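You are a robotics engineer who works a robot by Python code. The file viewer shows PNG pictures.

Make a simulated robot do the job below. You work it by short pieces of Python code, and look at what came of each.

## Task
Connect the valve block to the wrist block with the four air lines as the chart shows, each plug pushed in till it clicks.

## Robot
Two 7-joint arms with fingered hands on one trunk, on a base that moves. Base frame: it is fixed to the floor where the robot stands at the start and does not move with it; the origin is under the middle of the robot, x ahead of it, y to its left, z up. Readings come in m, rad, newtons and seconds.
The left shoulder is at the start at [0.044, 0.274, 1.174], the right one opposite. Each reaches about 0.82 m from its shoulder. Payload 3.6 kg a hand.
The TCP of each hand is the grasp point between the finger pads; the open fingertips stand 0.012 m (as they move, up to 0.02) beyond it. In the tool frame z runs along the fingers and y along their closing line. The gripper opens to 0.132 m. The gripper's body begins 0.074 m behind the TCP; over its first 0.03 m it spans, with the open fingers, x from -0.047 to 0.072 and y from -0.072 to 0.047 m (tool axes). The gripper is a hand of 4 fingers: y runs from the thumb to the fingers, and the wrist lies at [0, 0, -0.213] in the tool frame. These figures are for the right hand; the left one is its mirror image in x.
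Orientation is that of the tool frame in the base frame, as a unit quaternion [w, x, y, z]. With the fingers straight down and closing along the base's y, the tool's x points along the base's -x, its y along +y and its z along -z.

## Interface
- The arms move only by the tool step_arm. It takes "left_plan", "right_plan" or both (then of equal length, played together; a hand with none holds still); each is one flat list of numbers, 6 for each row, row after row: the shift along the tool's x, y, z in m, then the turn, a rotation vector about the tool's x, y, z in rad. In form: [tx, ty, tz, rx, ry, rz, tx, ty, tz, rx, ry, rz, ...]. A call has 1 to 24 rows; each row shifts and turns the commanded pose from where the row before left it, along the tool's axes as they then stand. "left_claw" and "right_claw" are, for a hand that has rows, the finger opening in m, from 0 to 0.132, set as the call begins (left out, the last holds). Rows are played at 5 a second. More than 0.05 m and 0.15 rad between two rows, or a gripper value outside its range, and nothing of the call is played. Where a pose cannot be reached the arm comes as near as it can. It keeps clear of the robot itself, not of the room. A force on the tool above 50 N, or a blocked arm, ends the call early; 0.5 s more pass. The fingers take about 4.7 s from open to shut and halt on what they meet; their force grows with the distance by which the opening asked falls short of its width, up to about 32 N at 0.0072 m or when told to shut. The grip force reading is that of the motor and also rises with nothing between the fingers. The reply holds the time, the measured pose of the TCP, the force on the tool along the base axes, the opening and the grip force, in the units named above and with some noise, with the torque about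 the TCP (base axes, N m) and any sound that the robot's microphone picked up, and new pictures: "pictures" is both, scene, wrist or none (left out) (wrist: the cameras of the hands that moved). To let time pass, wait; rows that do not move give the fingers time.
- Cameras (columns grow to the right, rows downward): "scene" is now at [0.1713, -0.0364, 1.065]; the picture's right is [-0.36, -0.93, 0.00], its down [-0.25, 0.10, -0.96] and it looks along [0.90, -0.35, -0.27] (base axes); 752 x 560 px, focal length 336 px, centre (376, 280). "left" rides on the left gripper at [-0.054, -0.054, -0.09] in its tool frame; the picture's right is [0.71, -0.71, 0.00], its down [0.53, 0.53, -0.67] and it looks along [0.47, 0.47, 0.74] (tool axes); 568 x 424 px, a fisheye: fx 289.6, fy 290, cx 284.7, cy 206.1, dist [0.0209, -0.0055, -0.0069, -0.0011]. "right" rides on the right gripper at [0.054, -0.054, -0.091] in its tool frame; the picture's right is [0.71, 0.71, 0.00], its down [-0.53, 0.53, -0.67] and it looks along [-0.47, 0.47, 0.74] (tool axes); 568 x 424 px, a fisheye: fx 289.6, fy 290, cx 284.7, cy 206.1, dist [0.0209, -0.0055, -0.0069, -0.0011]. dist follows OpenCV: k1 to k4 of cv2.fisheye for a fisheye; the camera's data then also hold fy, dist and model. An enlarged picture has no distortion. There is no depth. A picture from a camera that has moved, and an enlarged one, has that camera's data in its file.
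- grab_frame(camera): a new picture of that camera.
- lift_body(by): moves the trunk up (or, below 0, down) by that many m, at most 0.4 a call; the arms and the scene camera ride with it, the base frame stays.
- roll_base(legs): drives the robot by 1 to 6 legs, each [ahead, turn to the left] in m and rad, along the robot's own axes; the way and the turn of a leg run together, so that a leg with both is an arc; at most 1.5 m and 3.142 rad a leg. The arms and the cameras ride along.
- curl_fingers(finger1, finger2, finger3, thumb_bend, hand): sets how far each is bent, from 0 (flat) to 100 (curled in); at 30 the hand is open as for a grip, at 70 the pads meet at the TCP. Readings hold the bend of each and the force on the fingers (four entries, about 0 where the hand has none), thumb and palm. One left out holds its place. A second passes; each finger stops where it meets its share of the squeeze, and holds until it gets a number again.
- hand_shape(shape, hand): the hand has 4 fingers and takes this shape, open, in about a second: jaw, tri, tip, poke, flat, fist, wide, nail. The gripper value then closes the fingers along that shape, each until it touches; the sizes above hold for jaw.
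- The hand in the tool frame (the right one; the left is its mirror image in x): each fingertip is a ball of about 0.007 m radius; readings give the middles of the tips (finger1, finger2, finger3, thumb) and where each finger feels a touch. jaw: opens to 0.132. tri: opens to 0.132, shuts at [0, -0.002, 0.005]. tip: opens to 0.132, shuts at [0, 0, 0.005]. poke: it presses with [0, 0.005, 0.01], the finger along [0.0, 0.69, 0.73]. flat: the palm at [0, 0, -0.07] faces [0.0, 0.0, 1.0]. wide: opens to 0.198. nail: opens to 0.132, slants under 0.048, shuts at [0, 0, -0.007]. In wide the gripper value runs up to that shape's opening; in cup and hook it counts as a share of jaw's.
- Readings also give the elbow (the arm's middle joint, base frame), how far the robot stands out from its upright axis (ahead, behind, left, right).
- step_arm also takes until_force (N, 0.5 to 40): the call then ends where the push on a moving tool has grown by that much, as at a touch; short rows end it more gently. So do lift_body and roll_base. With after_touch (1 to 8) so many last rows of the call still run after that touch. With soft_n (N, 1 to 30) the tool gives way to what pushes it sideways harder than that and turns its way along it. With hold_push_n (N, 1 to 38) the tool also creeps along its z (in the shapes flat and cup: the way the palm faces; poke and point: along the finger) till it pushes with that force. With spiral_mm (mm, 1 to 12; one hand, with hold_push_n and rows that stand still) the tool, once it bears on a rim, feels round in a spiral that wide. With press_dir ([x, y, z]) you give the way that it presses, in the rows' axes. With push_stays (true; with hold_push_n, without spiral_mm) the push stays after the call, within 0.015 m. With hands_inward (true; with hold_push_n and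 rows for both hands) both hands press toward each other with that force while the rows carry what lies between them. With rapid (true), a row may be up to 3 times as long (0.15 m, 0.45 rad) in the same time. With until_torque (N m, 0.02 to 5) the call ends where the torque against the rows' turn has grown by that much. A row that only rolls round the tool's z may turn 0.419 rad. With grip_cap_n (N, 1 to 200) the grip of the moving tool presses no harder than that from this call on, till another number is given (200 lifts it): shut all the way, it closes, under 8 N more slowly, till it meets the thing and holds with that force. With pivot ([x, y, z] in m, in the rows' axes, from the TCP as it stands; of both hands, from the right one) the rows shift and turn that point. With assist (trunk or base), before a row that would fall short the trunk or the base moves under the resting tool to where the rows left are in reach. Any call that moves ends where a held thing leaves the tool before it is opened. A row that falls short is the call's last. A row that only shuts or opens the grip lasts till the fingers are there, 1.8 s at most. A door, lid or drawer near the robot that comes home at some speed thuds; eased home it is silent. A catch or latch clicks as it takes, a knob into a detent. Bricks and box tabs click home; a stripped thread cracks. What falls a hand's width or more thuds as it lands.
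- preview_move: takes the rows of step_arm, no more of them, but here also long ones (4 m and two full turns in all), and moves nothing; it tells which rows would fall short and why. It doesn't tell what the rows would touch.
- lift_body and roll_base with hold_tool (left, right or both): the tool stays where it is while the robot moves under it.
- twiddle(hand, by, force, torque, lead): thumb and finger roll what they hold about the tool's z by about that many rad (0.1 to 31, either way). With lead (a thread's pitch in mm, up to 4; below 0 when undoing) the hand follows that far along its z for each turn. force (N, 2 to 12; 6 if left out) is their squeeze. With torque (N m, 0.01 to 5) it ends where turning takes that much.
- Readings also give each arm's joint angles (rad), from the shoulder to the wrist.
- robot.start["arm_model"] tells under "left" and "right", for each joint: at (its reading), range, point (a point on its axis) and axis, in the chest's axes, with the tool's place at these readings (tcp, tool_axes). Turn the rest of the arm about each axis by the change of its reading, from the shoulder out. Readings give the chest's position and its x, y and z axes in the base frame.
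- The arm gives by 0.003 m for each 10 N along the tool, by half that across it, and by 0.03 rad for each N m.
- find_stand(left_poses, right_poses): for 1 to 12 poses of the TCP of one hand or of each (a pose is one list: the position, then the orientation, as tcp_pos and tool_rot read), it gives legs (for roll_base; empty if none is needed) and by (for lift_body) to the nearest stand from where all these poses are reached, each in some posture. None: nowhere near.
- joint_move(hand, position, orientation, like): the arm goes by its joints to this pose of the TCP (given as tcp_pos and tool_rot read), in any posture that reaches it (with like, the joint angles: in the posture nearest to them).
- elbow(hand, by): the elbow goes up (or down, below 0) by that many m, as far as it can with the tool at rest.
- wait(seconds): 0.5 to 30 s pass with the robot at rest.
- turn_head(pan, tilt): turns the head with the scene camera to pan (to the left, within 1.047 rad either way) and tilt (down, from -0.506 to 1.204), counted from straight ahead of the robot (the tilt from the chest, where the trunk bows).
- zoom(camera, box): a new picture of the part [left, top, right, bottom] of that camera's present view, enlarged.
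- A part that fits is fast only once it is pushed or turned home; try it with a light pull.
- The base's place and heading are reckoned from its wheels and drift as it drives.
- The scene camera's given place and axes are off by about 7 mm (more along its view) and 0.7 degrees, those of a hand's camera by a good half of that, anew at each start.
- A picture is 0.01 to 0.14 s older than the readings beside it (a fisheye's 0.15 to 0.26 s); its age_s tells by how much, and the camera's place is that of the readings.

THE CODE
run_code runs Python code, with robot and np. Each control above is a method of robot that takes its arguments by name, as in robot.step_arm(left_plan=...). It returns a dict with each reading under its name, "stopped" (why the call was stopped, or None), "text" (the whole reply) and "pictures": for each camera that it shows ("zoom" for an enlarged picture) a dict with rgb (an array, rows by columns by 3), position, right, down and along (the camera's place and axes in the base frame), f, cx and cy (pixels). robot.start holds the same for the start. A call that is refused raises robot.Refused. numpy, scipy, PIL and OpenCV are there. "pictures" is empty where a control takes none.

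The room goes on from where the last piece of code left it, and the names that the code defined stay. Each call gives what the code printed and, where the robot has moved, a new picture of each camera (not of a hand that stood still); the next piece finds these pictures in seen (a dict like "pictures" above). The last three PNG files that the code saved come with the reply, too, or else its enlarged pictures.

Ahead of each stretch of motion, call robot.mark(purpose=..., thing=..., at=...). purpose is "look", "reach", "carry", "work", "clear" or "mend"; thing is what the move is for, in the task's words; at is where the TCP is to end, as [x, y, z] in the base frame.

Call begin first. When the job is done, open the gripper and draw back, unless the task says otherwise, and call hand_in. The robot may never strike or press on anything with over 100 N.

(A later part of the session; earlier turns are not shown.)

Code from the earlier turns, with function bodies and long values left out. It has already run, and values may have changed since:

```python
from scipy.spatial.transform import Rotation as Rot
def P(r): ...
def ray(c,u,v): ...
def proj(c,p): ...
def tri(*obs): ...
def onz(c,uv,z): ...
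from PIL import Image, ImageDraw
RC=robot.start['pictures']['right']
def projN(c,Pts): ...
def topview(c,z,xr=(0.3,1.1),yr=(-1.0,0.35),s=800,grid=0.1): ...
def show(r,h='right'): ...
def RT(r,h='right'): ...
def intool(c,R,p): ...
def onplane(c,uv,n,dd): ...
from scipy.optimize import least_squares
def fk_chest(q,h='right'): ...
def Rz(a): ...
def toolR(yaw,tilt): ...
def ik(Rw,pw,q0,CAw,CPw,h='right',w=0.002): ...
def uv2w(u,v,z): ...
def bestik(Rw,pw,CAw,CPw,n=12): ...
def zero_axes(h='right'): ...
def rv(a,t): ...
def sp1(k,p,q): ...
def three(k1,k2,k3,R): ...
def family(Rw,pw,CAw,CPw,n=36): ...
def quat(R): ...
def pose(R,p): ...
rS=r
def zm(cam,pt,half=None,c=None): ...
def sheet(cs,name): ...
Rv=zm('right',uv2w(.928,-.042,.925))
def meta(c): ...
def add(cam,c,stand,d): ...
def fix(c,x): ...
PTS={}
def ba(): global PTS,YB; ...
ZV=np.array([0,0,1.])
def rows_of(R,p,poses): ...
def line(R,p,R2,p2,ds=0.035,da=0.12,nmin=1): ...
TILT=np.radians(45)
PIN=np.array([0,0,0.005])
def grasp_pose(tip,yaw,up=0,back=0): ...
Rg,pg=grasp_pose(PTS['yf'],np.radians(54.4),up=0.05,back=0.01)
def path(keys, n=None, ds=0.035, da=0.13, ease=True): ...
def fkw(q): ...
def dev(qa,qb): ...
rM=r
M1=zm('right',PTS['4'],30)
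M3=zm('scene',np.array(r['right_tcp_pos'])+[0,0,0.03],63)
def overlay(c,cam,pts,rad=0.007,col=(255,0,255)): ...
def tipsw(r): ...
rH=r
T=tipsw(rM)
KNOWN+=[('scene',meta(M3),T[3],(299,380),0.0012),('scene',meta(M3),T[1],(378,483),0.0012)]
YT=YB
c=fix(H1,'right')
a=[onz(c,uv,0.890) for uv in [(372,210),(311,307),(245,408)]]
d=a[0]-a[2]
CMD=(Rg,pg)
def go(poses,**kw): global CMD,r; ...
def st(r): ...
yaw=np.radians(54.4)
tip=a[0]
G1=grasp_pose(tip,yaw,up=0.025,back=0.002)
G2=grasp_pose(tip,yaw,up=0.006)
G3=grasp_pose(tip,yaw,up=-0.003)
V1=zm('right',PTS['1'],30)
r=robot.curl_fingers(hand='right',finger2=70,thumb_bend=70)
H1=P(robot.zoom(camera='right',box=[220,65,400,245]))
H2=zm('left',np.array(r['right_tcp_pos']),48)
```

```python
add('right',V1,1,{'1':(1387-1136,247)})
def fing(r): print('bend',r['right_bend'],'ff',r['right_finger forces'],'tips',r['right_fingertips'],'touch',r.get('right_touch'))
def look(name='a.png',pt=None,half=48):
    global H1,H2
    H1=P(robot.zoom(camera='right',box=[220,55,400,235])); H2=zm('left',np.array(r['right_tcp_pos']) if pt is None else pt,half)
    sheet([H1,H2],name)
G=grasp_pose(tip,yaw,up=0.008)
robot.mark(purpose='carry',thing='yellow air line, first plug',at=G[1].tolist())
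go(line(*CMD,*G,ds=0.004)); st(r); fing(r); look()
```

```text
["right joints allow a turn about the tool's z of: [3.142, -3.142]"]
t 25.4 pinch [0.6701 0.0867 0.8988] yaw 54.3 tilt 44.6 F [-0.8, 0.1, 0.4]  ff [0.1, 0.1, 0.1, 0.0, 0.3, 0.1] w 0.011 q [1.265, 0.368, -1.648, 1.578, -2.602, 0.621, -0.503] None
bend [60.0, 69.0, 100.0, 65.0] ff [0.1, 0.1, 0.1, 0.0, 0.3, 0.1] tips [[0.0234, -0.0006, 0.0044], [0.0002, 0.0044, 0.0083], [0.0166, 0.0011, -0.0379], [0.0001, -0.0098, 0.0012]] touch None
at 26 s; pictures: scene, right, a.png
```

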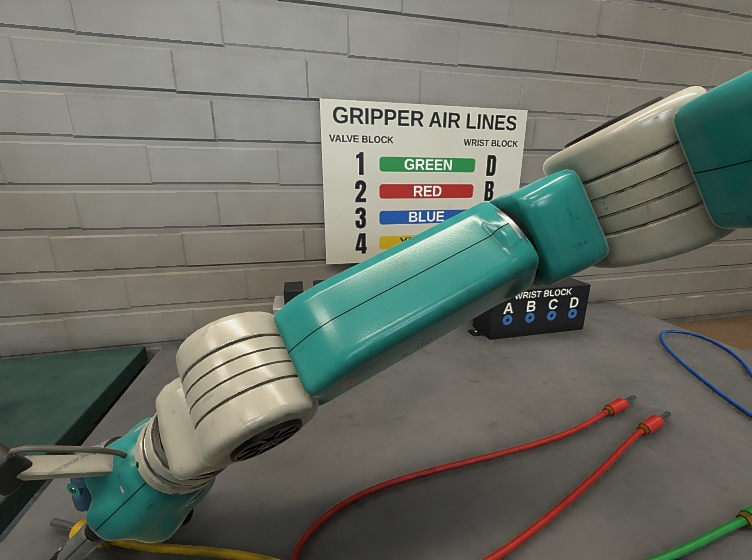

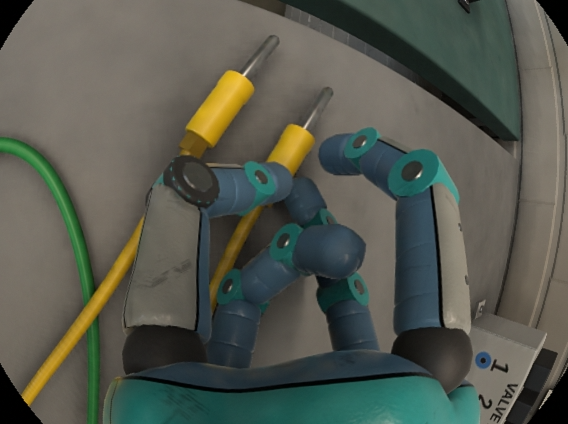

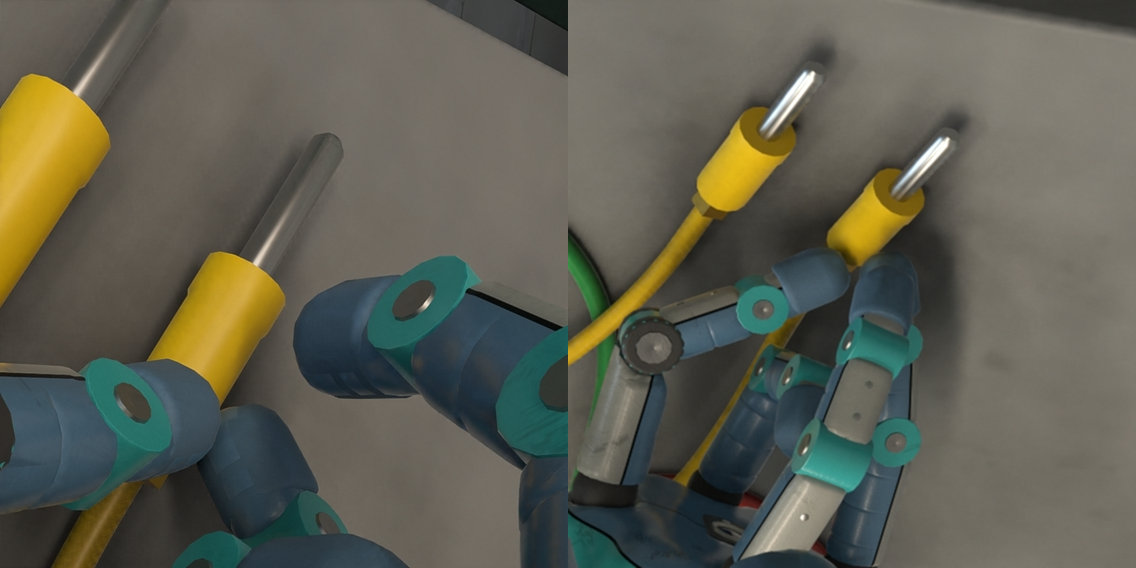

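```python
c=fix(H1,'right'); ZP=0.889
a=[onz(c,uv,ZP) for uv in [(335,135),(245,283)]]; d=a[0]-a[1]; print(a,np.degrees(np.arctan2(d[1],d[0])),np.linalg.norm(d))
tip=a[0]; yaw=np.arctan2(d[1],d[0])
GB=0.053
G=grasp_pose(tip,yaw,up=0.001)
robot.mark(purpose='mend',thing='yellow air line, first plug',at=G[1].tolist())
r=robot.curl_fingers(hand='right',finger2=62,thumb_bend=62); fing(r)
go(line(*CMD,*G,ds=0.004)); st(r); fing(r); look(); print(H1['position'])
```

```text
[array([0.6991, 0.1369, 0.889 ]), array([0.6809, 0.1109, 0.889 ])] 55.03606458152982 0.03176598887138879
bend [60.0, 61.0, 100.0, 62.0] ff [0.0, 0.0, 0.0, 0.0, 0.0, 0.0] tips [[0.0234, -0.0006, 0.0044], [-0.0001, 0.0201, 0.0065], [0.0166, 0.0011, -0.0379], [0.0007, -0.0197, 0.0043]] touch None
["right joints allow a turn about the tool's z of: [3.142, -3.142]"]
t 27.7 pinch [0.6706 0.0938 0.8907] yaw 55.0 tilt 44.4 F [-0.5, 0.1, 0.9]  ff [0.0, 0.0, 0.1, 0.0, 0.0, 0.0] w 0.0159 q [1.258, 0.342, -1.655, 1.538, -2.599, 0.6, -0.515] None
bend [60.0, 62.0, 100.0, 62.0] ff [0.0, 0.0, 0.1, 0.0, 0.0, 0.0] tips [[0.0234, -0.0006, 0.0044], [-0.0003, 0.0199, 0.0049], [0.0166, 0.0011, -0.0379], [0.0007, -0.0197, 0.0043]] touch None
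[0.611  0.1001 0.9962]
at 28 s; pictures: scene, right, a.png
```

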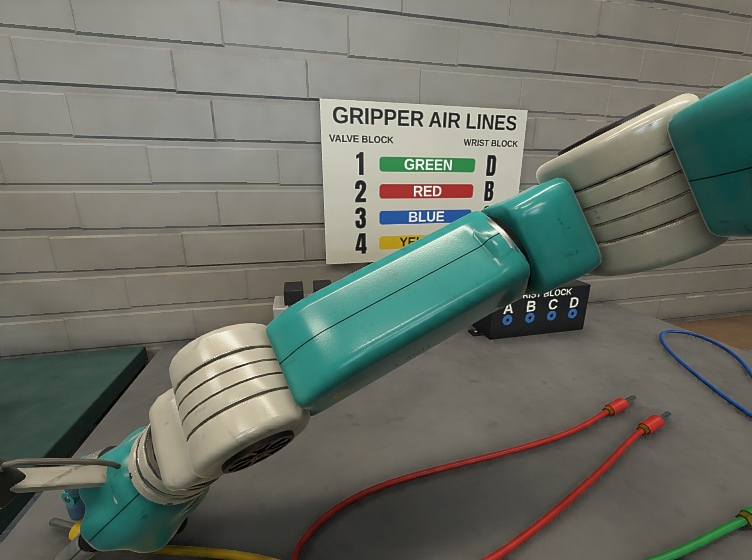

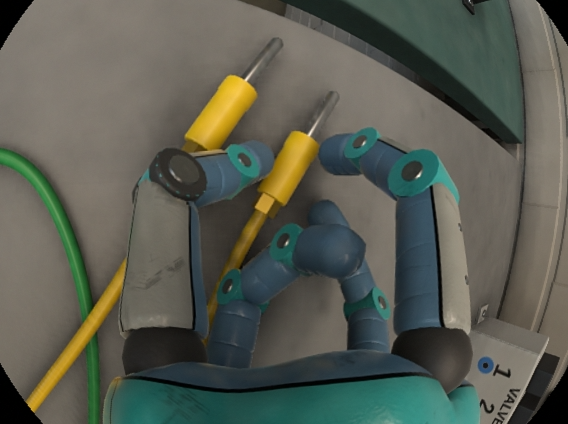

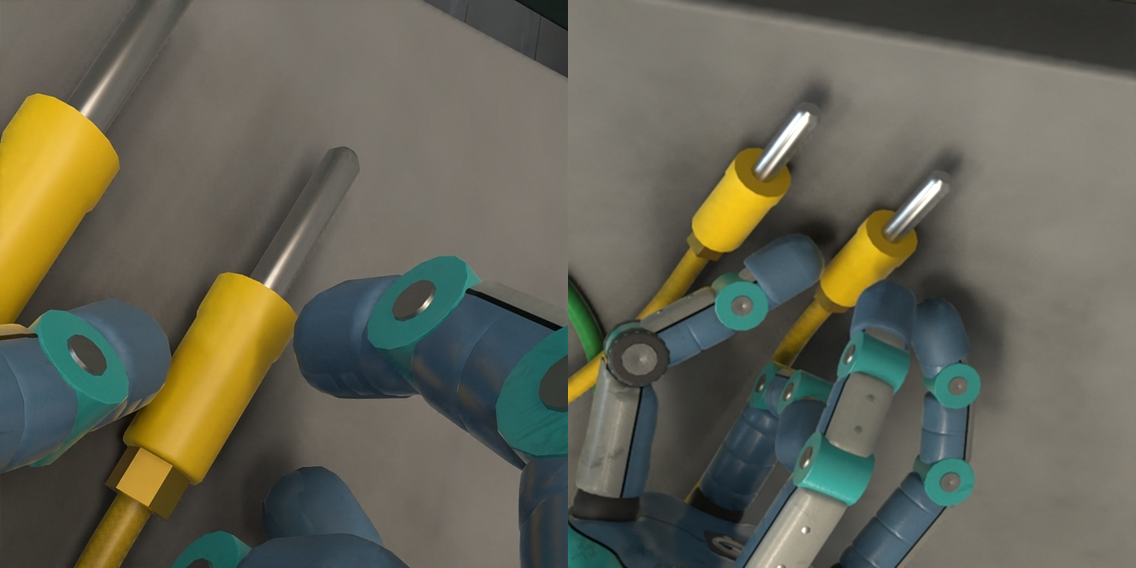

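```python
SAMP=[intool(c,*RT(rr)) for rr,c in [(robot.start,RC),(rS,Rv),(rM,M1),(r,H1)]]
print(np.mean([s['position'] for s in SAMP]+[np.array([0.0541,-0.0528,-0.0904]),np.array([0.0529,-0.0551,-0.0893])],0), np.mean([s['along'] for s in SAMP],0))
s42,c42=np.sin(np.radians(42)),np.cos(np.radians(42)); h2=np.sqrt(.5)
MC=np.array([[h2,h2,0],[-h2*c42,h2*c42,-s42],[-h2*s42,h2*s42,c42]]).T; PC=np.array([0.054,-0.0544,-0.0905])
def TP(c=None):
    c=c or robot.grab_frame(camera='right')['pictures']['right']
    R=Rot.from_matrix(np.array([c['right'],c['down'],c['along']]).T@MC.T).as_matrix(); return R,c['position']-R@PC
def yt(R): return np.degrees(np.arctan2(R[0,1],-R[1,1])),np.degrees(np.arccos(-R[2,2])),np.degrees(np.arcsin(R[2,1]))
R_,p_=TP(H1); print(p_+R_@PIN,yt(R_),'cmd',CMD[1]+CMD[0]@PIN)
R0_,p0_=TP(V1); print('at touch',p0_+R0_@PIN,yt(R0_))
c=fix(H1,'right'); a=[onz(c,uv,ZP) for uv in [(350,148),(259,303),(163,453)]]; d=a[0]-a[2]; print(a,np.degrees(np.arctan2(d[1],d[0])),np.linalg.norm(d))
print([Rz(-yaw)@(x-p_-R_@PIN) for x in a])
print(tri((c,(350,148)),(fix(H2,'left'),(943-568,177))))
```

```text
[ 0.0535 -0.0545 -0.0903] [-0.4722  0.4724  0.7442]
[0.6716 0.0925 0.8901] (np.float64(55.025791449314276), np.float64(44.540204404714764), np.float64(-0.2075674478408297)) cmd [0.6687 0.0935 0.89  ]
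at touch [0.6697 0.0878 0.8891] (np.float64(54.62550664747694), np.float64(45.16479122587443), np.float64(-0.15472589318962976))
[array([0.6947, 0.1391, 0.889 ]), array([0.6776, 0.1135, 0.889 ]), array([0.6611, 0.0908, 0.889 ])] 55.18935727996652 0.058778137123950136
[array([ 0.0514,  0.0078, -0.0011]), array([ 0.0207,  0.0071, -0.0011]), array([-0.0074,  0.0076, -0.0011])]
(array([0.6961, 0.1385, 0.889 ]), [0.0014, 0.0014])
at 28 s; pictures: none, as the robot has not moved
```

```python
def sync():
    global CMD
    CMD=TP(); return CMD
def shift(d,ds=0.004,**kw):
    R,p=CMD; return go(line(R,p,R,p+np.array(d),ds=ds),**kw)
sync()
shift(Rz(yaw)@np.array([-0.0015,0.0068,-0.0002])); st(r)
r=robot.curl_fingers(hand='right',finger2=67,thumb_bend=67); st(r); fing(r); look()
R_,p_=TP(H1); print(p_+R_@PIN,yt(R_))
```

```text
["right joints allow a turn about the tool's z of: [3.142, -3.142]"]
t 28.6 pinch [0.6651 0.0961 0.8897] yaw 54.9 tilt 44.6 F [0.2, -0.6, 0.2]  ff [0.1, 0.0, 0.0, 0.0, 0.5, 0.0] w 0.0158 q [1.25, 0.337, -1.648, 1.552, -2.616, 0.62, -0.504] None
t 29.9 pinch [0.6653 0.0961 0.8894] yaw 54.9 tilt 44.6 F [0.1, -0.3, 0.8] [-0.14, 0.09, -0.04] ff [0.0, 2.8, 0.1, 0.0, 2.8, 0.0] w 0.0128 q [1.25, 0.337, -1.649, 1.552, -2.616, 0.62, -0.504] None
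bend [60.0, 69.0, 100.0, 65.0] ff [0.0, 2.8, 0.1, 0.0, 2.8, 0.0] tips [[0.0234, -0.0006, 0.0044], [0.0001, 0.0089, 0.005], [0.0166, 0.0011, -0.0379], [0.0, -0.0144, 0.0051]] touch [None, [-0.001, 0.0046, 0.0045], None, [0.0006, -0.0092, 0.0065]]
[0.6664 0.0946 0.8904] (np.float64(54.97328575729536), np.float64(44.56281551112639), np.float64(-0.18650649624467494))
at 30 s; pictures: scene, right, a.png
```

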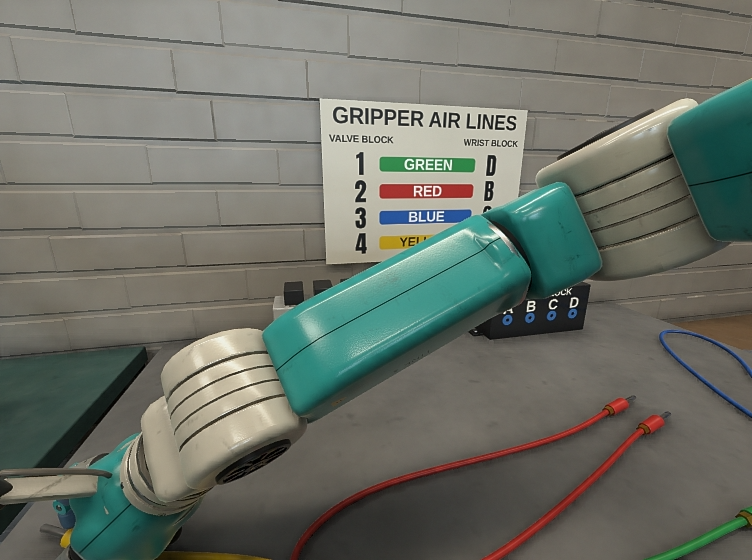

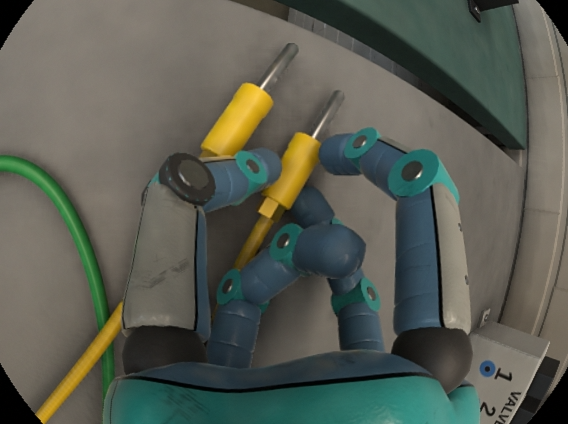

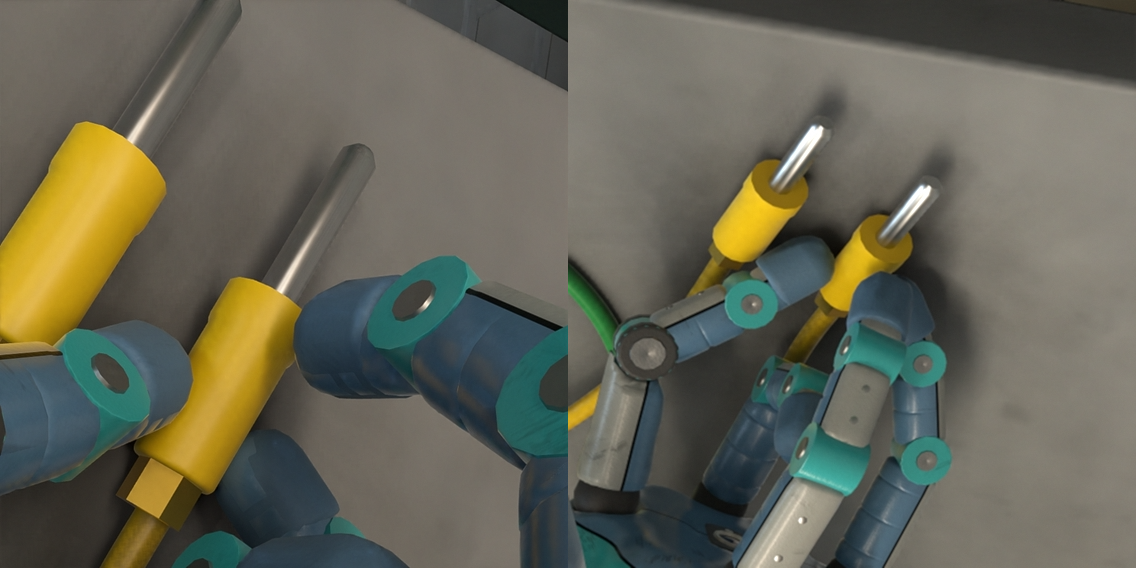

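```python
r=robot.curl_fingers(hand='right',finger2=70,thumb_bend=70); st(r); fing(r); look()
```

```text
t 31.2 pinch [0.6656 0.0963 0.8902] yaw 55.1 tilt 44.7 F [0.6, -0.9, 2.5] [-0.64, -0.24, 2.96] ff [0.1, 4.3, 0.0, 0.1, 3.4, 0.1] w 0.0118 q [1.25, 0.339, -1.646, 1.555, -2.618, 0.621, -0.504] None
bend [60.0, 65.0, 100.0, 68.0] ff [0.1, 4.3, 0.0, 0.1, 3.4, 0.1] tips [[0.0234, -0.0006, 0.0044], [-0.0008, 0.0105, 0.0087], [0.0166, 0.0011, -0.0379], [-0.0001, -0.0123, 0.0069]] touch [None, [-0.0013, 0.0061, 0.0085], None, [0.0, -0.0082, 0.0076]]
at 31 s; pictures: scene, a.png
```

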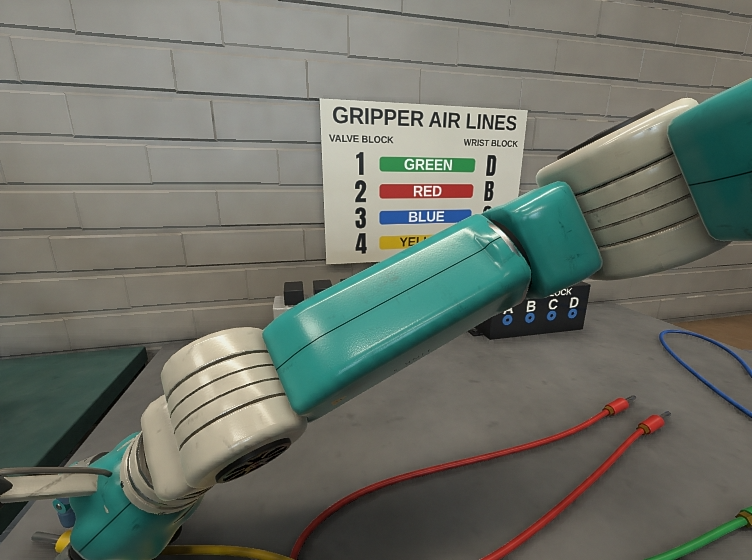

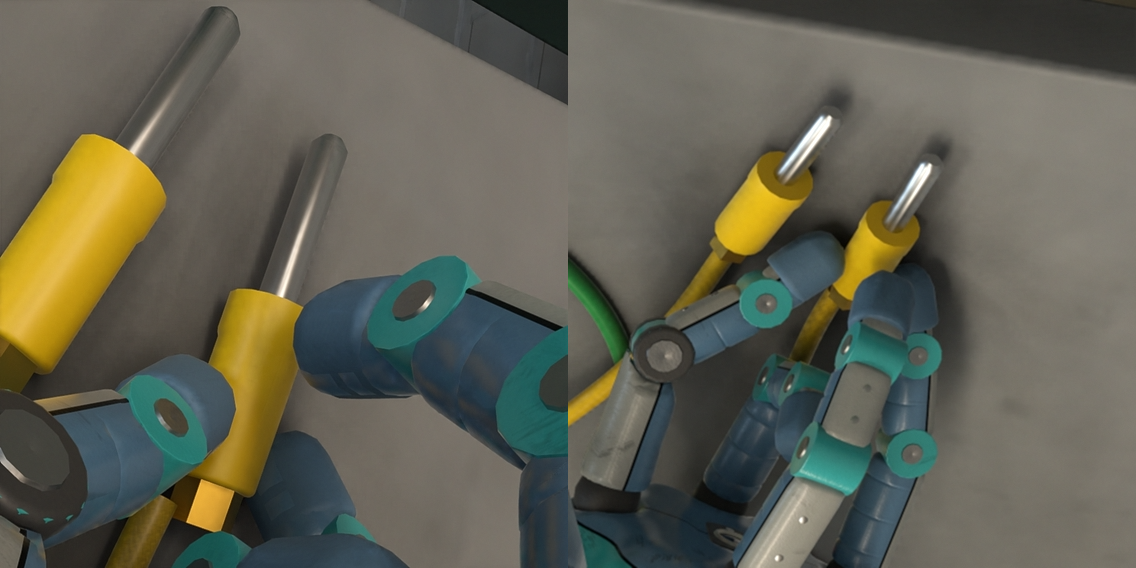

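```python
r=robot.wait(seconds=0.5); st(r); fing(r); look()
```

```text
t 31.9 pinch [0.6635 0.0962 0.8913] yaw 55.2 tilt 44.8 F [-2.0, 0.3, 4.9] [-1.41, 0.06, 4.36] ff [0.0, 7.6, 0.0, 0.0, 9.5, 0.0] w 0.0112 q [1.25, 0.339, -1.646, 1.559, -2.616, 0.621, -0.504] None
bend [60.0, 65.0, 100.0, 69.0] ff [0.0, 7.6, 0.0, 0.0, 9.5, 0.0] tips [[0.0234, -0.0006, 0.0044], [-0.0002, 0.0102, 0.0098], [0.0166, 0.0011, -0.0379], [0.0007, -0.0112, 0.0075]] touch [None, [-0.0011, 0.0063, 0.0101], None, [-0.0006, -0.0076, 0.0082]]
at 32 s; pictures: scene, a.png
```

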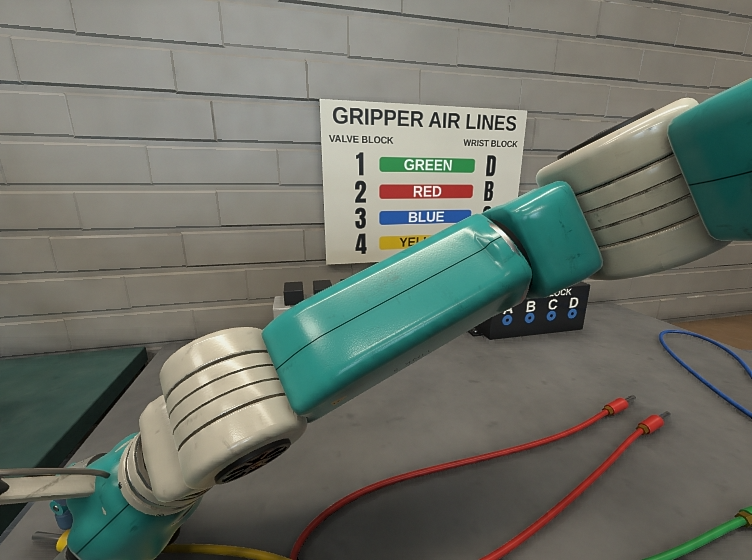

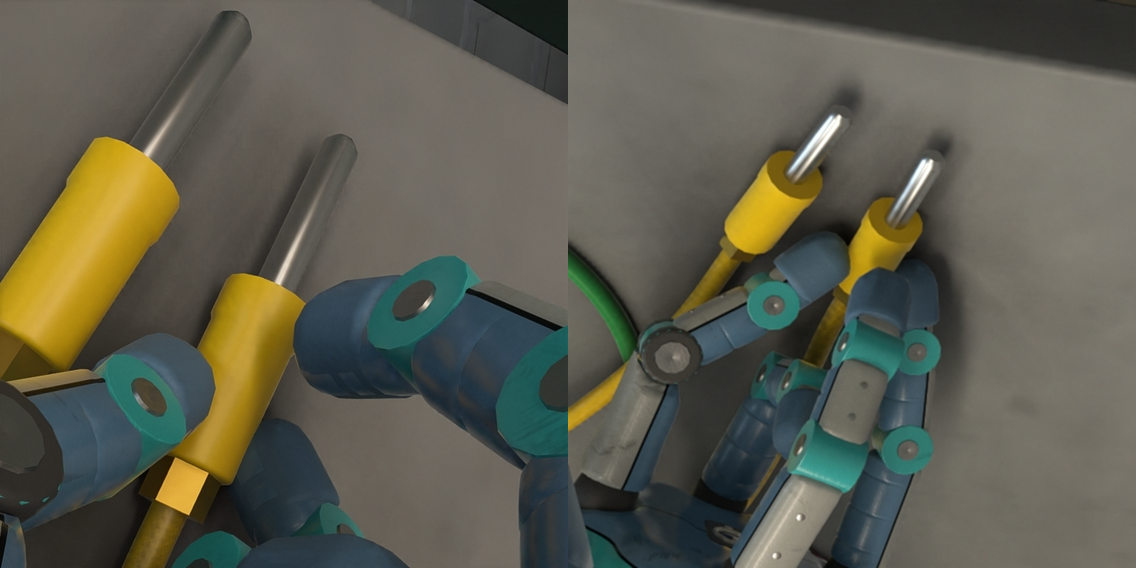

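```python
robot.mark(purpose='carry',thing='yellow air line, first plug',at=(CMD[1]+[0,0,0.03]).tolist())
shift([0,0,0.03],ds=0.006); st(r); fing(r); look()
```

```text
["right joints allow a turn about the tool's z of: [3.142, -3.316]"]
t 33.5 pinch [0.6639 0.0953 0.9199] yaw 54.9 tilt 44.6 F [-0.2, -0.6, -0.1]  ff [0.0, 6.8, 0.0, 0.0, 7.2, 0.0] w 0.0114 q [1.304, 0.374, -1.627, 1.627, -2.56, 0.663, -0.508] None
bend [60.0, 65.0, 100.0, 69.0] ff [0.0, 6.8, 0.0, 0.0, 7.2, 0.0] tips [[0.0234, -0.0006, 0.0044], [-0.0002, 0.0102, 0.0098], [0.0166, 0.0011, -0.0379], [0.0007, -0.0112, 0.0075]] touch [None, [-0.0011, 0.0061, 0.0104], None, [-0.0004, -0.0075, 0.0075]]
at 33 s; pictures: scene, right, a.png
```

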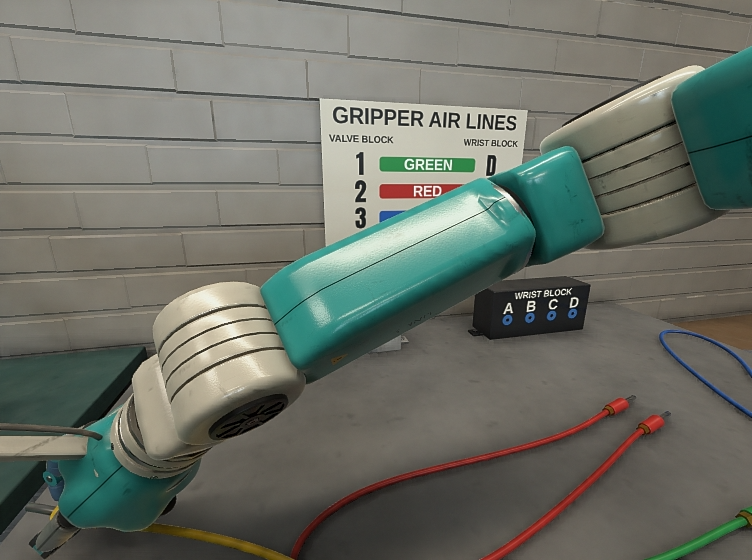

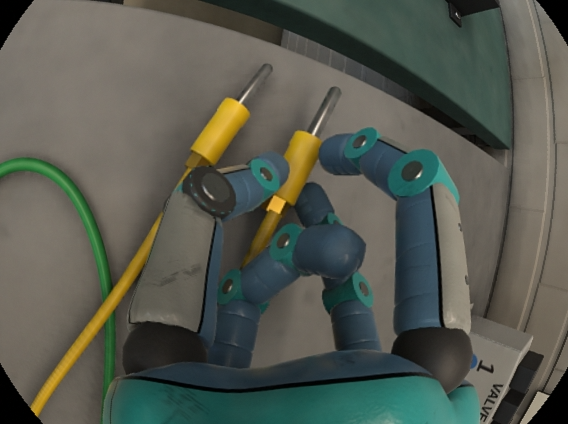

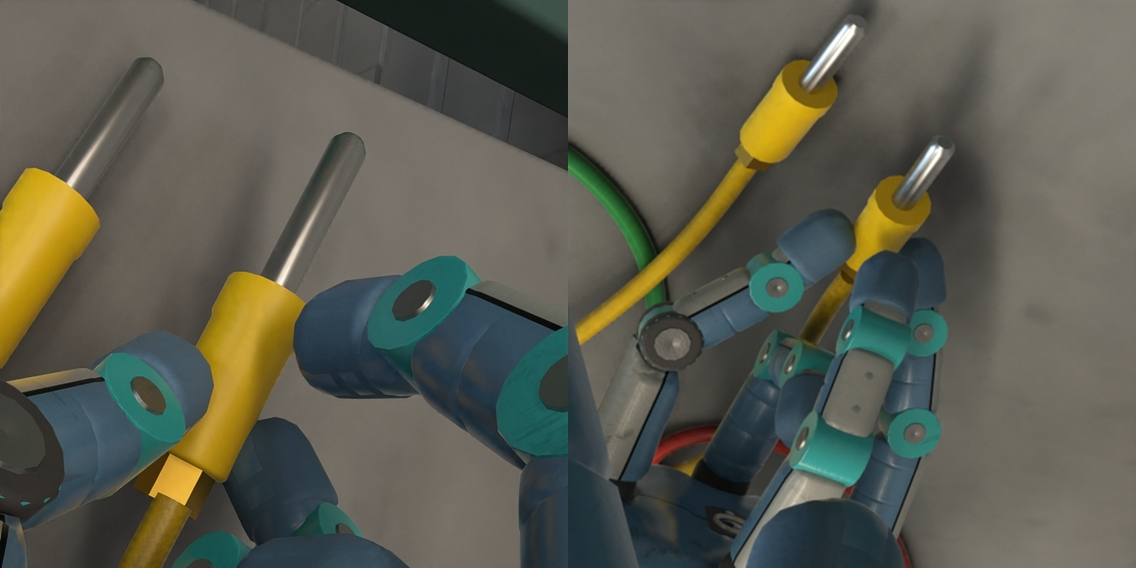

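```python
from scipy.ndimage import map_coordinates, gaussian_filter
def axd(yaw,pit): return np.array([np.cos(pit)*np.cos(yaw),np.cos(pit)*np.sin(yaw),np.sin(pit)])
PROF=[(s,0.003) for s in np.linspace(0.004,0.027,16)]+[(s,0.0075) for s in np.linspace(0.032,0.036,4)]+[(s,0.007) for s in np.linspace(0.040,0.058,12)]
def sil(cc,tip,d):
    v=tip-cc['position']; vp=v-d*(v@d); D=np.linalg.norm(vp); vp/=D; a=np.cross(d,vp); pts=[];nr=[]
    for sg in(1,-1):
        for s,rad in PROF:
            n=sg*a*np.sqrt(1-(rad/D)**2)-vp*rad/D; pts.append(tip-d*s+rad*n); nr.append(n)
    vv=v/np.linalg.norm(v); e=d-vv*(d@vv); e/=np.linalg.norm(e)
    for t in(-0.5,-0.25,0,0.25,0.5):
        n=e*np.cos(t)+a*np.sin(t); pts.append(tip-d*0.003+0.003*n); nr.append(n)
    sg=-1 if (v-d*0.03)@d>0 else 1
    for t in(-1.0,-0.8,-0.6,0.6,0.8,1.0):
        n=sg*vp*np.cos(t)+a*np.sin(t); pts.append(tip-d*0.03+0.0075*n); nr.append(e)
    return np.array(pts),np.array(nr)
def fitplug(views,tip,d,free_shift=0.0015,prior=None,rng0=8):
    x=np.r_[tip,np.arctan2(d[1],d[0]),np.arcsin(d[2]),np.zeros(3*(len(views)-1))]; x0=x.copy()
    ims=[gaussian_filter(c['rgb'].astype(float),(1.2,1.2,0)) for c in views]
    def pr(x,i):
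        t=x[:3]+(x[2+3*i:5+3*i] if i else 0); p,n=sil(views[i],t,axd(x[3],x[4])); uv=np.stack(projN(views[i],p),1); u2=np.stack(projN(views[i],p+1e-4*n),1)-uv
        return uv,u2/np.linalg.norm(u2,axis=1,keepdims=True)
    for rg in(rng0,rng0,5,3,3):
        T=[]
        for i,im in enumerate(ims):
            uv,n=pr(x,i); s=np.arange(-rg,rg+.01,0.25); Q=uv[:,None]+n[:,None]*s[None,:,None]
            val=np.stack([map_coordinates(im[...,k],[Q[...,1],Q[...,0]],order=3,mode='nearest') for k in range(3)],-1)
            g=np.linalg.norm(np.gradient(val,axis=1),axis=2)*4; j=(np.minimum(g,1e9)*np.exp(-(s/rg)**2)).argmax(1); gm=g[np.arange(len(j)),j]
            T.append((Q[np.arange(len(j)),j],n,np.clip(gm/4,0,1)*((j>0)&(j<len(s)-1))))
        def f(x):
            o=[((pr(x,i)[0]-q)*n).sum(1)*w for i,(q,n,w) in enumerate(T)]
            o+=[x[5:]/free_shift*2,(x[:5]-x0[:5])/[.005,.005,.005,.2,.2]]
            if prior is not None: o.append(np.cross(prior-x[:3],axd(x[3],x[4]))/0.001*2)
            return np.concatenate(o)
        x=least_squares(f,x,loss='cauchy',f_scale=0.8,x_scale=np.r_[[.001]*3,.02,.02,[.001]*(len(x)-5)]).x
    out=[]
    for i,c in enumerate(views):
        im=Image.fromarray(c['rgb']); dr=ImageDraw.Draw(im)
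        for u in pr(x,i)[0]: dr.ellipse([u[0]-1,u[1]-1,u[0]+1,u[1]+1],fill=(255,0,255))
        out.append(im)
    return x,out
cR,cL=fix(H1,'right'),fix(H2,'left')
t_,e1=tri((cR,(354,133)),(cL,(943-568,141))); f_,e2=tri((cR,(266,300)),(cL,(906-568,199))); d=t_-f_; print(t_,f_,e1,e2,np.linalg.norm(d)); d/=np.linalg.norm(d)
R_,p_=TP(H1); ft=np.array(r['right_fingertips']); mid=p_+R_@(ft[1]+ft[3])/2
x,ims=fitplug([cR,cL],t_,d); print(x[:3],np.degrees(x[3:5]),x[5:],'axis off pinch',np.cross(mid-x[:3],axd(*x[3:5])),(x[:3]-mid)@axd(*x[3:5])); sheet(ims,'a.png')
x1,_=fitplug([cR],t_,d,prior=mid); print(x1[:3],np.degrees(x1[3:5]))
print(yt(R_))
```

```text
[0.6907 0.1462 0.9155] [0.6768 0.118  0.9114] [0.0003, 0.0003] [0.0001, 0.0001] 0.031638855713974984
[0.6879 0.1441 0.9194] [61.2981  4.4056] [ 0.0026 -0.0003 -0.0055] axis off pinch [-0.0024  0.0012  0.0019] 0.051384438726149985
[0.6878 0.144  0.9195] [61.323   4.3144]
(np.float64(54.95101434179662), np.float64(44.61467358095651), np.float64(-0.08950909789476824))
at 33 s; pictures: a.png
```

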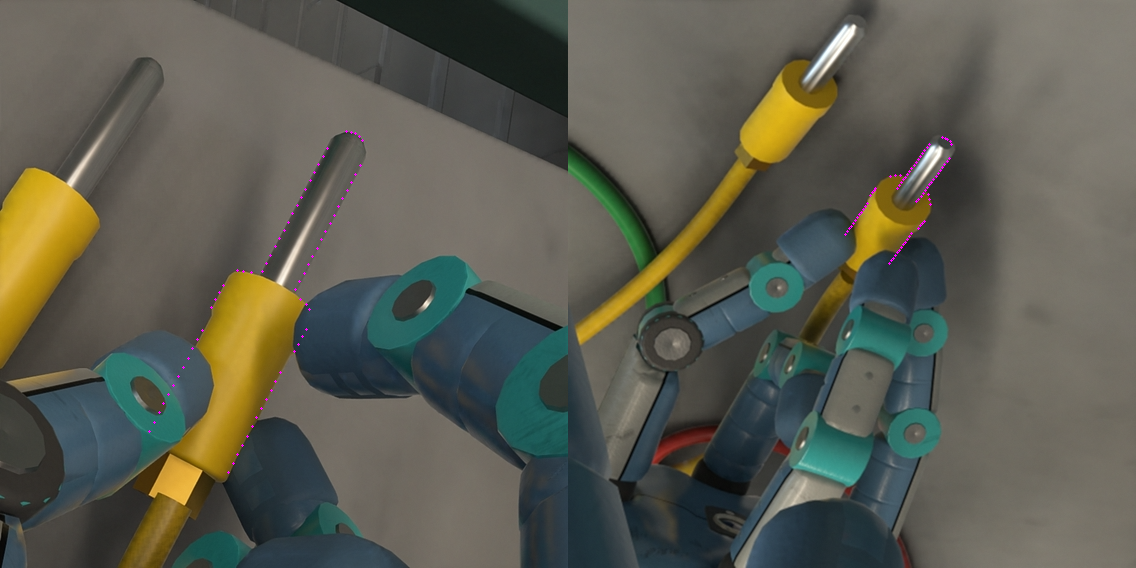

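```python
DIM=np.array([0.0031,0.0078,0.0073,0.031])
def sil(cc,tip,d,dim):
    rp,rc,rb,L=dim
    prof=[(s,rp) for s in np.linspace(0.004,L-0.004,16)]+[(s,rc) for s in L+np.linspace(0.0015,0.0055,4)]+[(s,rb) for s in L+np.linspace(0.009,0.028,12)]
    v=tip-cc['position']; vp=v-d*(v@d); D=np.linalg.norm(vp); vp/=D; a=np.cross(d,vp); pts=[];nr=[]
    for sg in(1,-1):
        for s,rad in prof:
            n=sg*a*np.sqrt(1-(rad/D)**2)-vp*rad/D; pts.append(tip-d*s+rad*n); nr.append(n)
    vv=v/np.linalg.norm(v); e=d-vv*(d@vv); e/=np.linalg.norm(e)
    for t in(-0.5,-0.25,0,0.25,0.5):
        n=e*np.cos(t)+a*np.sin(t); pts.append(tip-d*rp+rp*n); nr.append(n)
    sg=-1 if (v-d*L)@d>0 else 1
    for t in(-1.0,-0.8,-0.6,0.6,0.8,1.0):
        n=sg*vp*np.cos(t)+a*np.sin(t); pts.append(tip-d*L+rc*n); nr.append(e)
    return np.array(pts),np.array(nr)
def fitplug(views,tip,d,free_shift=0.0007,prior=None,rng0=8,dimsig=0.00001,psig=0.0007):
    nv=len(views); x=np.r_[tip,np.arctan2(d[1],d[0]),np.arcsin(d[2]),np.zeros(3*(nv-1)),DIM]; x0=x.copy()
    ims=[gaussian_filter(c['rgb'].astype(float),(1.2,1.2,0)) for c in views]
    def pr(x,i):
        t=x[:3]+(x[2+3*i:5+3*i] if i else 0); p,n=sil(views[i],t,axd(x[3],x[4]),x[-4:]); uv=np.stack(projN(views[i],p),1); u2=np.stack(projN(views[i],p+1e-4*n),1)-uv
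        return uv,u2/np.linalg.norm(u2,axis=1,keepdims=True)
    for rg in(rng0,rng0,8,5,3,3):
        T=[]
        for i,im in enumerate(ims):
            uv,n=pr(x,i); s=np.arange(-rg,rg+.01,0.25); Q=uv[:,None]+n[:,None]*s[None,:,None]
            val=np.stack([map_coordinates(im[...,k],[Q[...,1],Q[...,0]],order=3,mode='nearest') for k in range(3)],-1)
            g=np.linalg.norm(np.gradient(val,axis=1),axis=2)*4; j=(g*np.exp(-(s/rg)**2)).argmax(1); gm=g[np.arange(len(j)),j]
            T.append((Q[np.arange(len(j)),j],n,np.clip(gm/4,0,1)*((j>0)&(j<len(s)-1))))
        def f(x):
            o=np.concatenate([((pr(x,i)[0]-q)*n).sum(1)*w for i,(q,n,w) in enumerate(T)])
            o=[np.sign(o)*np.sqrt(np.log1p(o**2))]
            o+=[x[5:-4]/free_shift,(x[:5]-x0[:5])/[.005,.005,.005,.2,.2],(x[-4:]-DIM)/dimsig]
            if prior is not None: o.append(np.cross(prior-x[:3],axd(x[3],x[4]))/psig)
            return np.concatenate(o)
        x=least_squares(f,x,x_scale=np.r_[[.001]*3,.02,.02,[.001]*(len(x)-5)],max_nfev=25).x
    out=[]
    for i,c in enumerate(views):
        im=Image.fromarray(c['rgb']); dr=ImageDraw.Draw(im)
        for u in pr(x,i)[0]: dr.ellipse([u[0]-1,u[1]-1,u[0]+1,u[1]+1],fill=(255,0,255))
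        out.append(im)
    return x,out
x,ims=fitplug([cR,cL],t_,d,prior=mid,dimsig=0.001); print(x[:3],np.degrees(x[3:5]),x[5:]*1000,'axis off pinch',np.cross(mid-x[:3],axd(*x[3:5])),(x[:3]-mid)@axd(*x[3:5])); sheet(ims,'a.png')
DIM=x[-4:].copy()
x1,_=fitplug([cR],t_,d,prior=mid); print(x1[:3],np.degrees(x1[3:5]))
```

```text
[0.6892 0.1447 0.9177] [61.1351  3.6629] [ 1.8872  1.212  -2.5395  3.162   7.5603  6.9702 30.5044] axis off pinch [-0.0034  0.0018  0.0012] 0.05245618055142819
[0.6884 0.1443 0.9187] [60.7033  2.9945]
at 33 s; pictures: a.png
```

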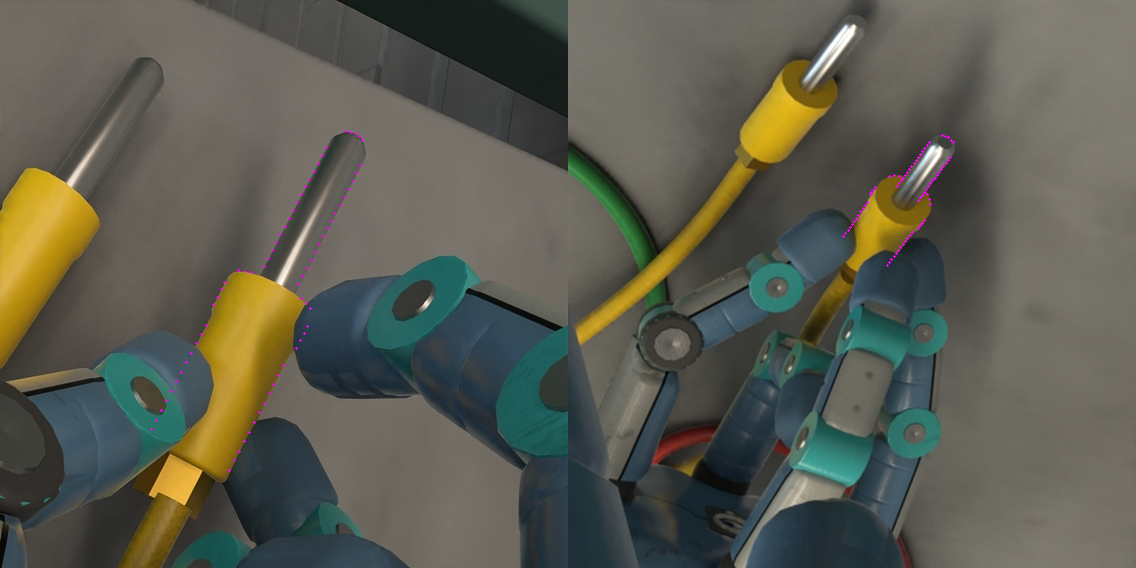

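```python
ba(); YT=YB; U=Rz(YT)[:,0]; V=Rz(YT)[:,1]
DIM=np.array([0.00315,0.0075,0.007,0.0303])
def inhand(x,R,p): return R.T@(x[:3]-p),R.T@axd(x[3],x[4])
def for_plug(IH,tipw,dw=None):
    dw=U if dw is None else dw
    s=least_squares(lambda a: toolR(*a)@IH[1]-dw,[YT,TILT]).x; R=toolR(*s); p=tipw-R@IH[0]
    return R,p,np.r_[p+R@PIN,s]
def key(R,p,near=0):
    y,t,_=np.radians(yt(R)); y+=2*np.pi*np.round((near-y)/(2*np.pi)); return np.r_[p+R@PIN,y,t]
IH=inhand(x,R_,p_); print(IH)
Rt,pt,kt=for_plug(IH,PTS['4']-0.015*U); print(kt)
sync(); k0=key(*CMD)
ps=path([k0,[0.74,-0.05,0.96,np.radians(20),TILT],np.r_[kt[:3]-0.025*U+0.02*V+0.01*ZV,kt[3]+0.05,kt[4]],kt],ds=0.025,da=0.1)
print(len(ps)); pv=robot.preview_move(right_plan=rows_of(*CMD,ps))['text']; print(pv)
if pv.startswith('every row'):
    robot.mark(purpose='carry',thing='yellow air line plug to valve port 4',at=pt.tolist())
    go(ps); st(r); fing(r)
    H1=P(robot.zoom(camera='right',box=[230,35,420,225])); H2=zm('left',PTS['4']-0.035*U,30); H3=zm('scene',PTS['4']-0.035*U,50); sheet([H1,H2,H3],'a.png')
```

```text
rms 0.4427575995845252 odo [-0.      0.0005 -0.0009] yaw -7.947435819657243 pitch 0.050058654955764996
{'scene': array([0.0049, 0.0018, 0.0121, 0.0043, 0.0054, 0.001 ]), 'right': array([-0.0043, -0.0007,  0.0005, -0.003 ,  0.0014, -0.004 ]), 'left': array([ 0.0035, -0.0006, -0.0059,  0.0031,  0.0061,  0.0018])}
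{'bL': array([ 0.4474, -0.5631,  0.8897]), 'bR': array([ 0.4244, -0.5951,  0.8896]), 'gf': array([ 0.4721, -0.4969,  0.8894]), 'gn': array([ 0.4319, -0.4916,  0.8892]), 'rf': array([ 0.6333, -0.5301,  0.8895]), 'rn': array([ 0.5935, -0.5345,  0.8896]), 'yf': array([0.6999, 0.1317, 0.8899]), 'yn': array([0.665 , 0.1568, 0.8912]), '1': array([ 0.9151, -0.1095,  0.921 ]), 'A': array([ 0.8598, -0.506 ,  0.921 ]), '2': array([ 0.9082, -0.159 ,  0.921 ]), 'B': array([ 0.8528, -0.5555,  0.921 ]), '3': array([ 0.9012, -0.2086,  0.921 ]), 'C': array([ 0.8459, -0.6051,  0.921 ]), '4': array([ 0.8943, -0.2582,  0.921 ]), 'D': array([ 0.839 , -0.6547,  0.921 ])}
(array([ 0.037 , -0.0074,  0.0456]), array([ 0.751 , -0.1076,  0.6515]))
[ 0.8247 -0.2499  0.9274 -0.2465  0.7145]
18
every row is in reach
right fingertips at the last pose, as now bent (base frame): [[0.843, -0.255, 0.944], [0.826, -0.261, 0.924], [0.81, -0.247, 0.971], [0.829, -0.24, 0.926]]
["right joints allow a turn about the tool's z of: [3.491, -3.84]"]
t 37.4 pinch [ 0.8256 -0.2509  0.9282] yaw -13.9 tilt 41.0 F [-0.1, 0.6, -1.1]  ff [0.1, 6.7, 0.0, 0.1, 7.2, 0.1] w 0.0114 q [1.14, 0.778, -1.401, 1.508, -2.548, 1.108, -0.047] None
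bend [60.0, 65.0, 100.0, 69.0] ff [0.1, 6.7, 0.0, 0.1, 7.2, 0.1] tips [[0.0234, -0.0006, 0.0044], [0.0, 0.01, 0.0088], [0.0166, 0.0011, -0.0379], [0.0007, -0.0112, 0.0075]] touch [None, [-0.0014, 0.0053, 0.0101], None, [0.0001, -0.0072, 0.0076]]
at 38 s; pictures: scene, right, a.png
```

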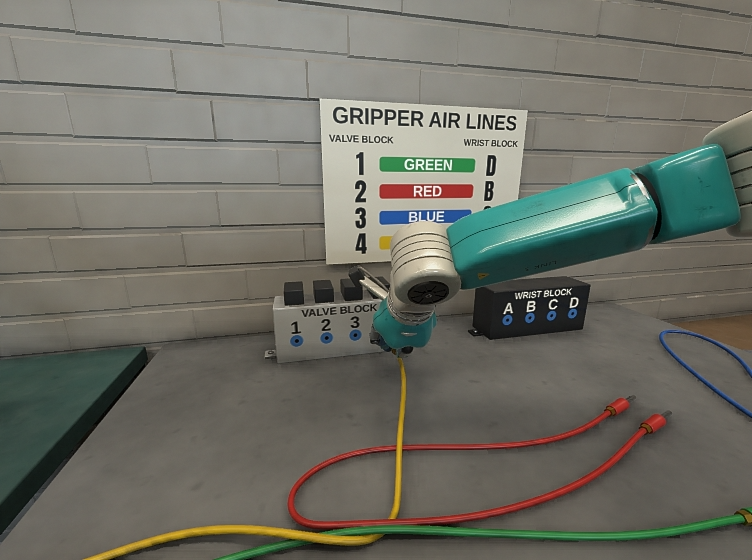

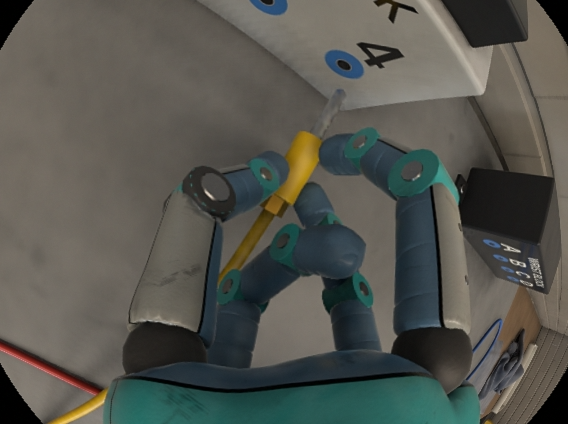

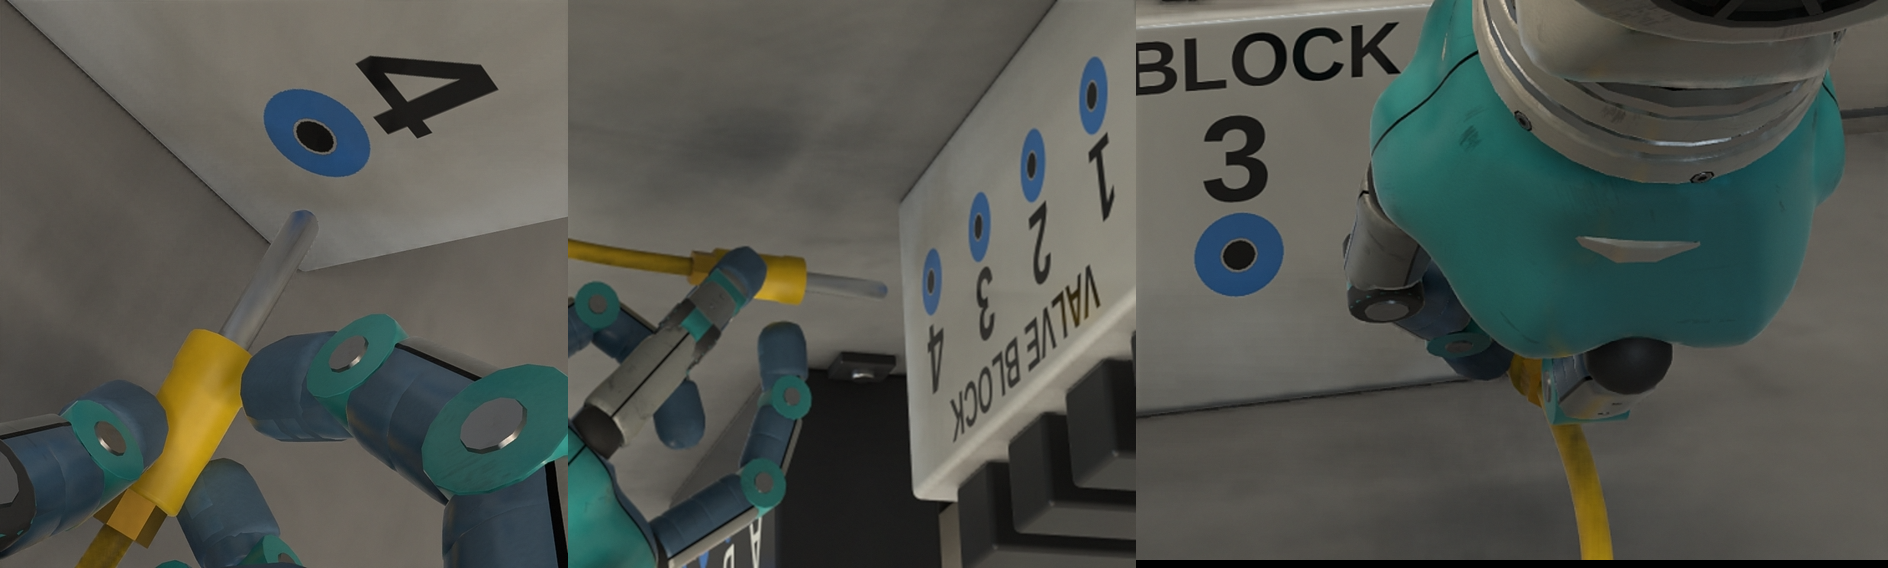

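```python
def findport(c,pw):
    # centre of the blue ring nearest to the predicted place (ring edges along rays)
    im=c['rgb'].astype(float); b=gaussian_filter(im[...,2]-im[...,0],1.0)
    th=np.linspace(0,2*np.pi,48,endpoint=False); dirs=np.outer(np.cos(th),V)+np.outer(np.sin(th),ZV)
    def ringv(o,rad):
        u,v=projN(c,pw+o[0]*V+o[1]*ZV+rad*dirs); return map_coordinates(b,[v,u],order=1,mode='nearest')
    def sc(o): return -(ringv(o,0.0098)-ringv(o,0.0112)+ringv(o,0.0052)-ringv(o,0.003)).mean()
    g=np.arange(-0.008,0.0081,0.001); o=min(((a,bb) for a in g for bb in g),key=sc)
    for it in range(2):
        rs=np.linspace(0.0075,0.0135,49); pr=np.array([ringv(o,x) for x in rs]); gr=np.clip(-np.gradient(pr,axis=0),0,None)**3
        re=(gr*rs[:,None]).sum(0)/(gr.sum(0)+1e-9); w=np.clip(pr[0]-pr[-1],0,None); w=w/w.max(); w*=w>0.6
        s=least_squares(lambda a:w*(re-a[2]-a[0]*np.cos(th)-a[1]*np.sin(th))*1000,[0,0,0.0105],loss='cauchy',f_scale=0.3,x_scale=0.001).x
        o=(o[0]+s[0],o[1]+s[1])
    return pw+o[0]*V+o[1]*ZV,s[2]
def lock(c,cam,name):
    cc=fix(c,cam); q,rad=findport(cc,PTS[name]); uv=proj(cc,q); o,d=ray(cc,*uv); e=(PTS[name]-o)-d*((PTS[name]-o)@d)
    cc['position']=cc['position']+e; print(cam,'port px',uv.round(1),'ring r %.4f'%rad,'shift',e); return cc,e
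def measure(name,rng0=12,extra=[]):
    global IH,X,LK
    cR,eR=lock(H1,'right',name); cL,eL=lock(H2,'left',name); R,p=TP(H1); LK=(cR,cL)
    X,ims=fitplug([cR,cL],p+eR+R@IH[0],R@IH[1],free_shift=0.0002,rng0=rng0)
    for im,c in zip(ims,(cR,cL)):
        dr=ImageDraw.Draw(im); dr.line([tuple(proj(c,PTS[name])),tuple(proj(c,PTS[name]-0.09*U))],fill=(0,255,255))
    sheet(ims+extra,'a.png'); e=X[:3]-PTS[name]
    print('tip-port u,v,z mm',(1000*np.array([e@U,e@V,e[2]])).round(1),'yaw err %.1f pitch %.1f'%(np.degrees(X[3]-YT),np.degrees(X[4])),'resid',(X[5:8]*1000).round(1))
    IH=inhand(X,R,p+eR); return eR
eR=measure('4')
```

```text
right port px [315.3 135.3] ring r 0.0106 shift [-0.0001 -0.0013  0.0006]
left port px [363.4 281.3] ring r 0.0105 shift [-0.0008 -0.0007  0.0015]
tip-port u,v,z mm [-14.1  -4.9   2.9] yaw err -2.9 pitch 1.2 resid [-0.1 -0.  -0. ]
at 38 s; pictures: a.png
```

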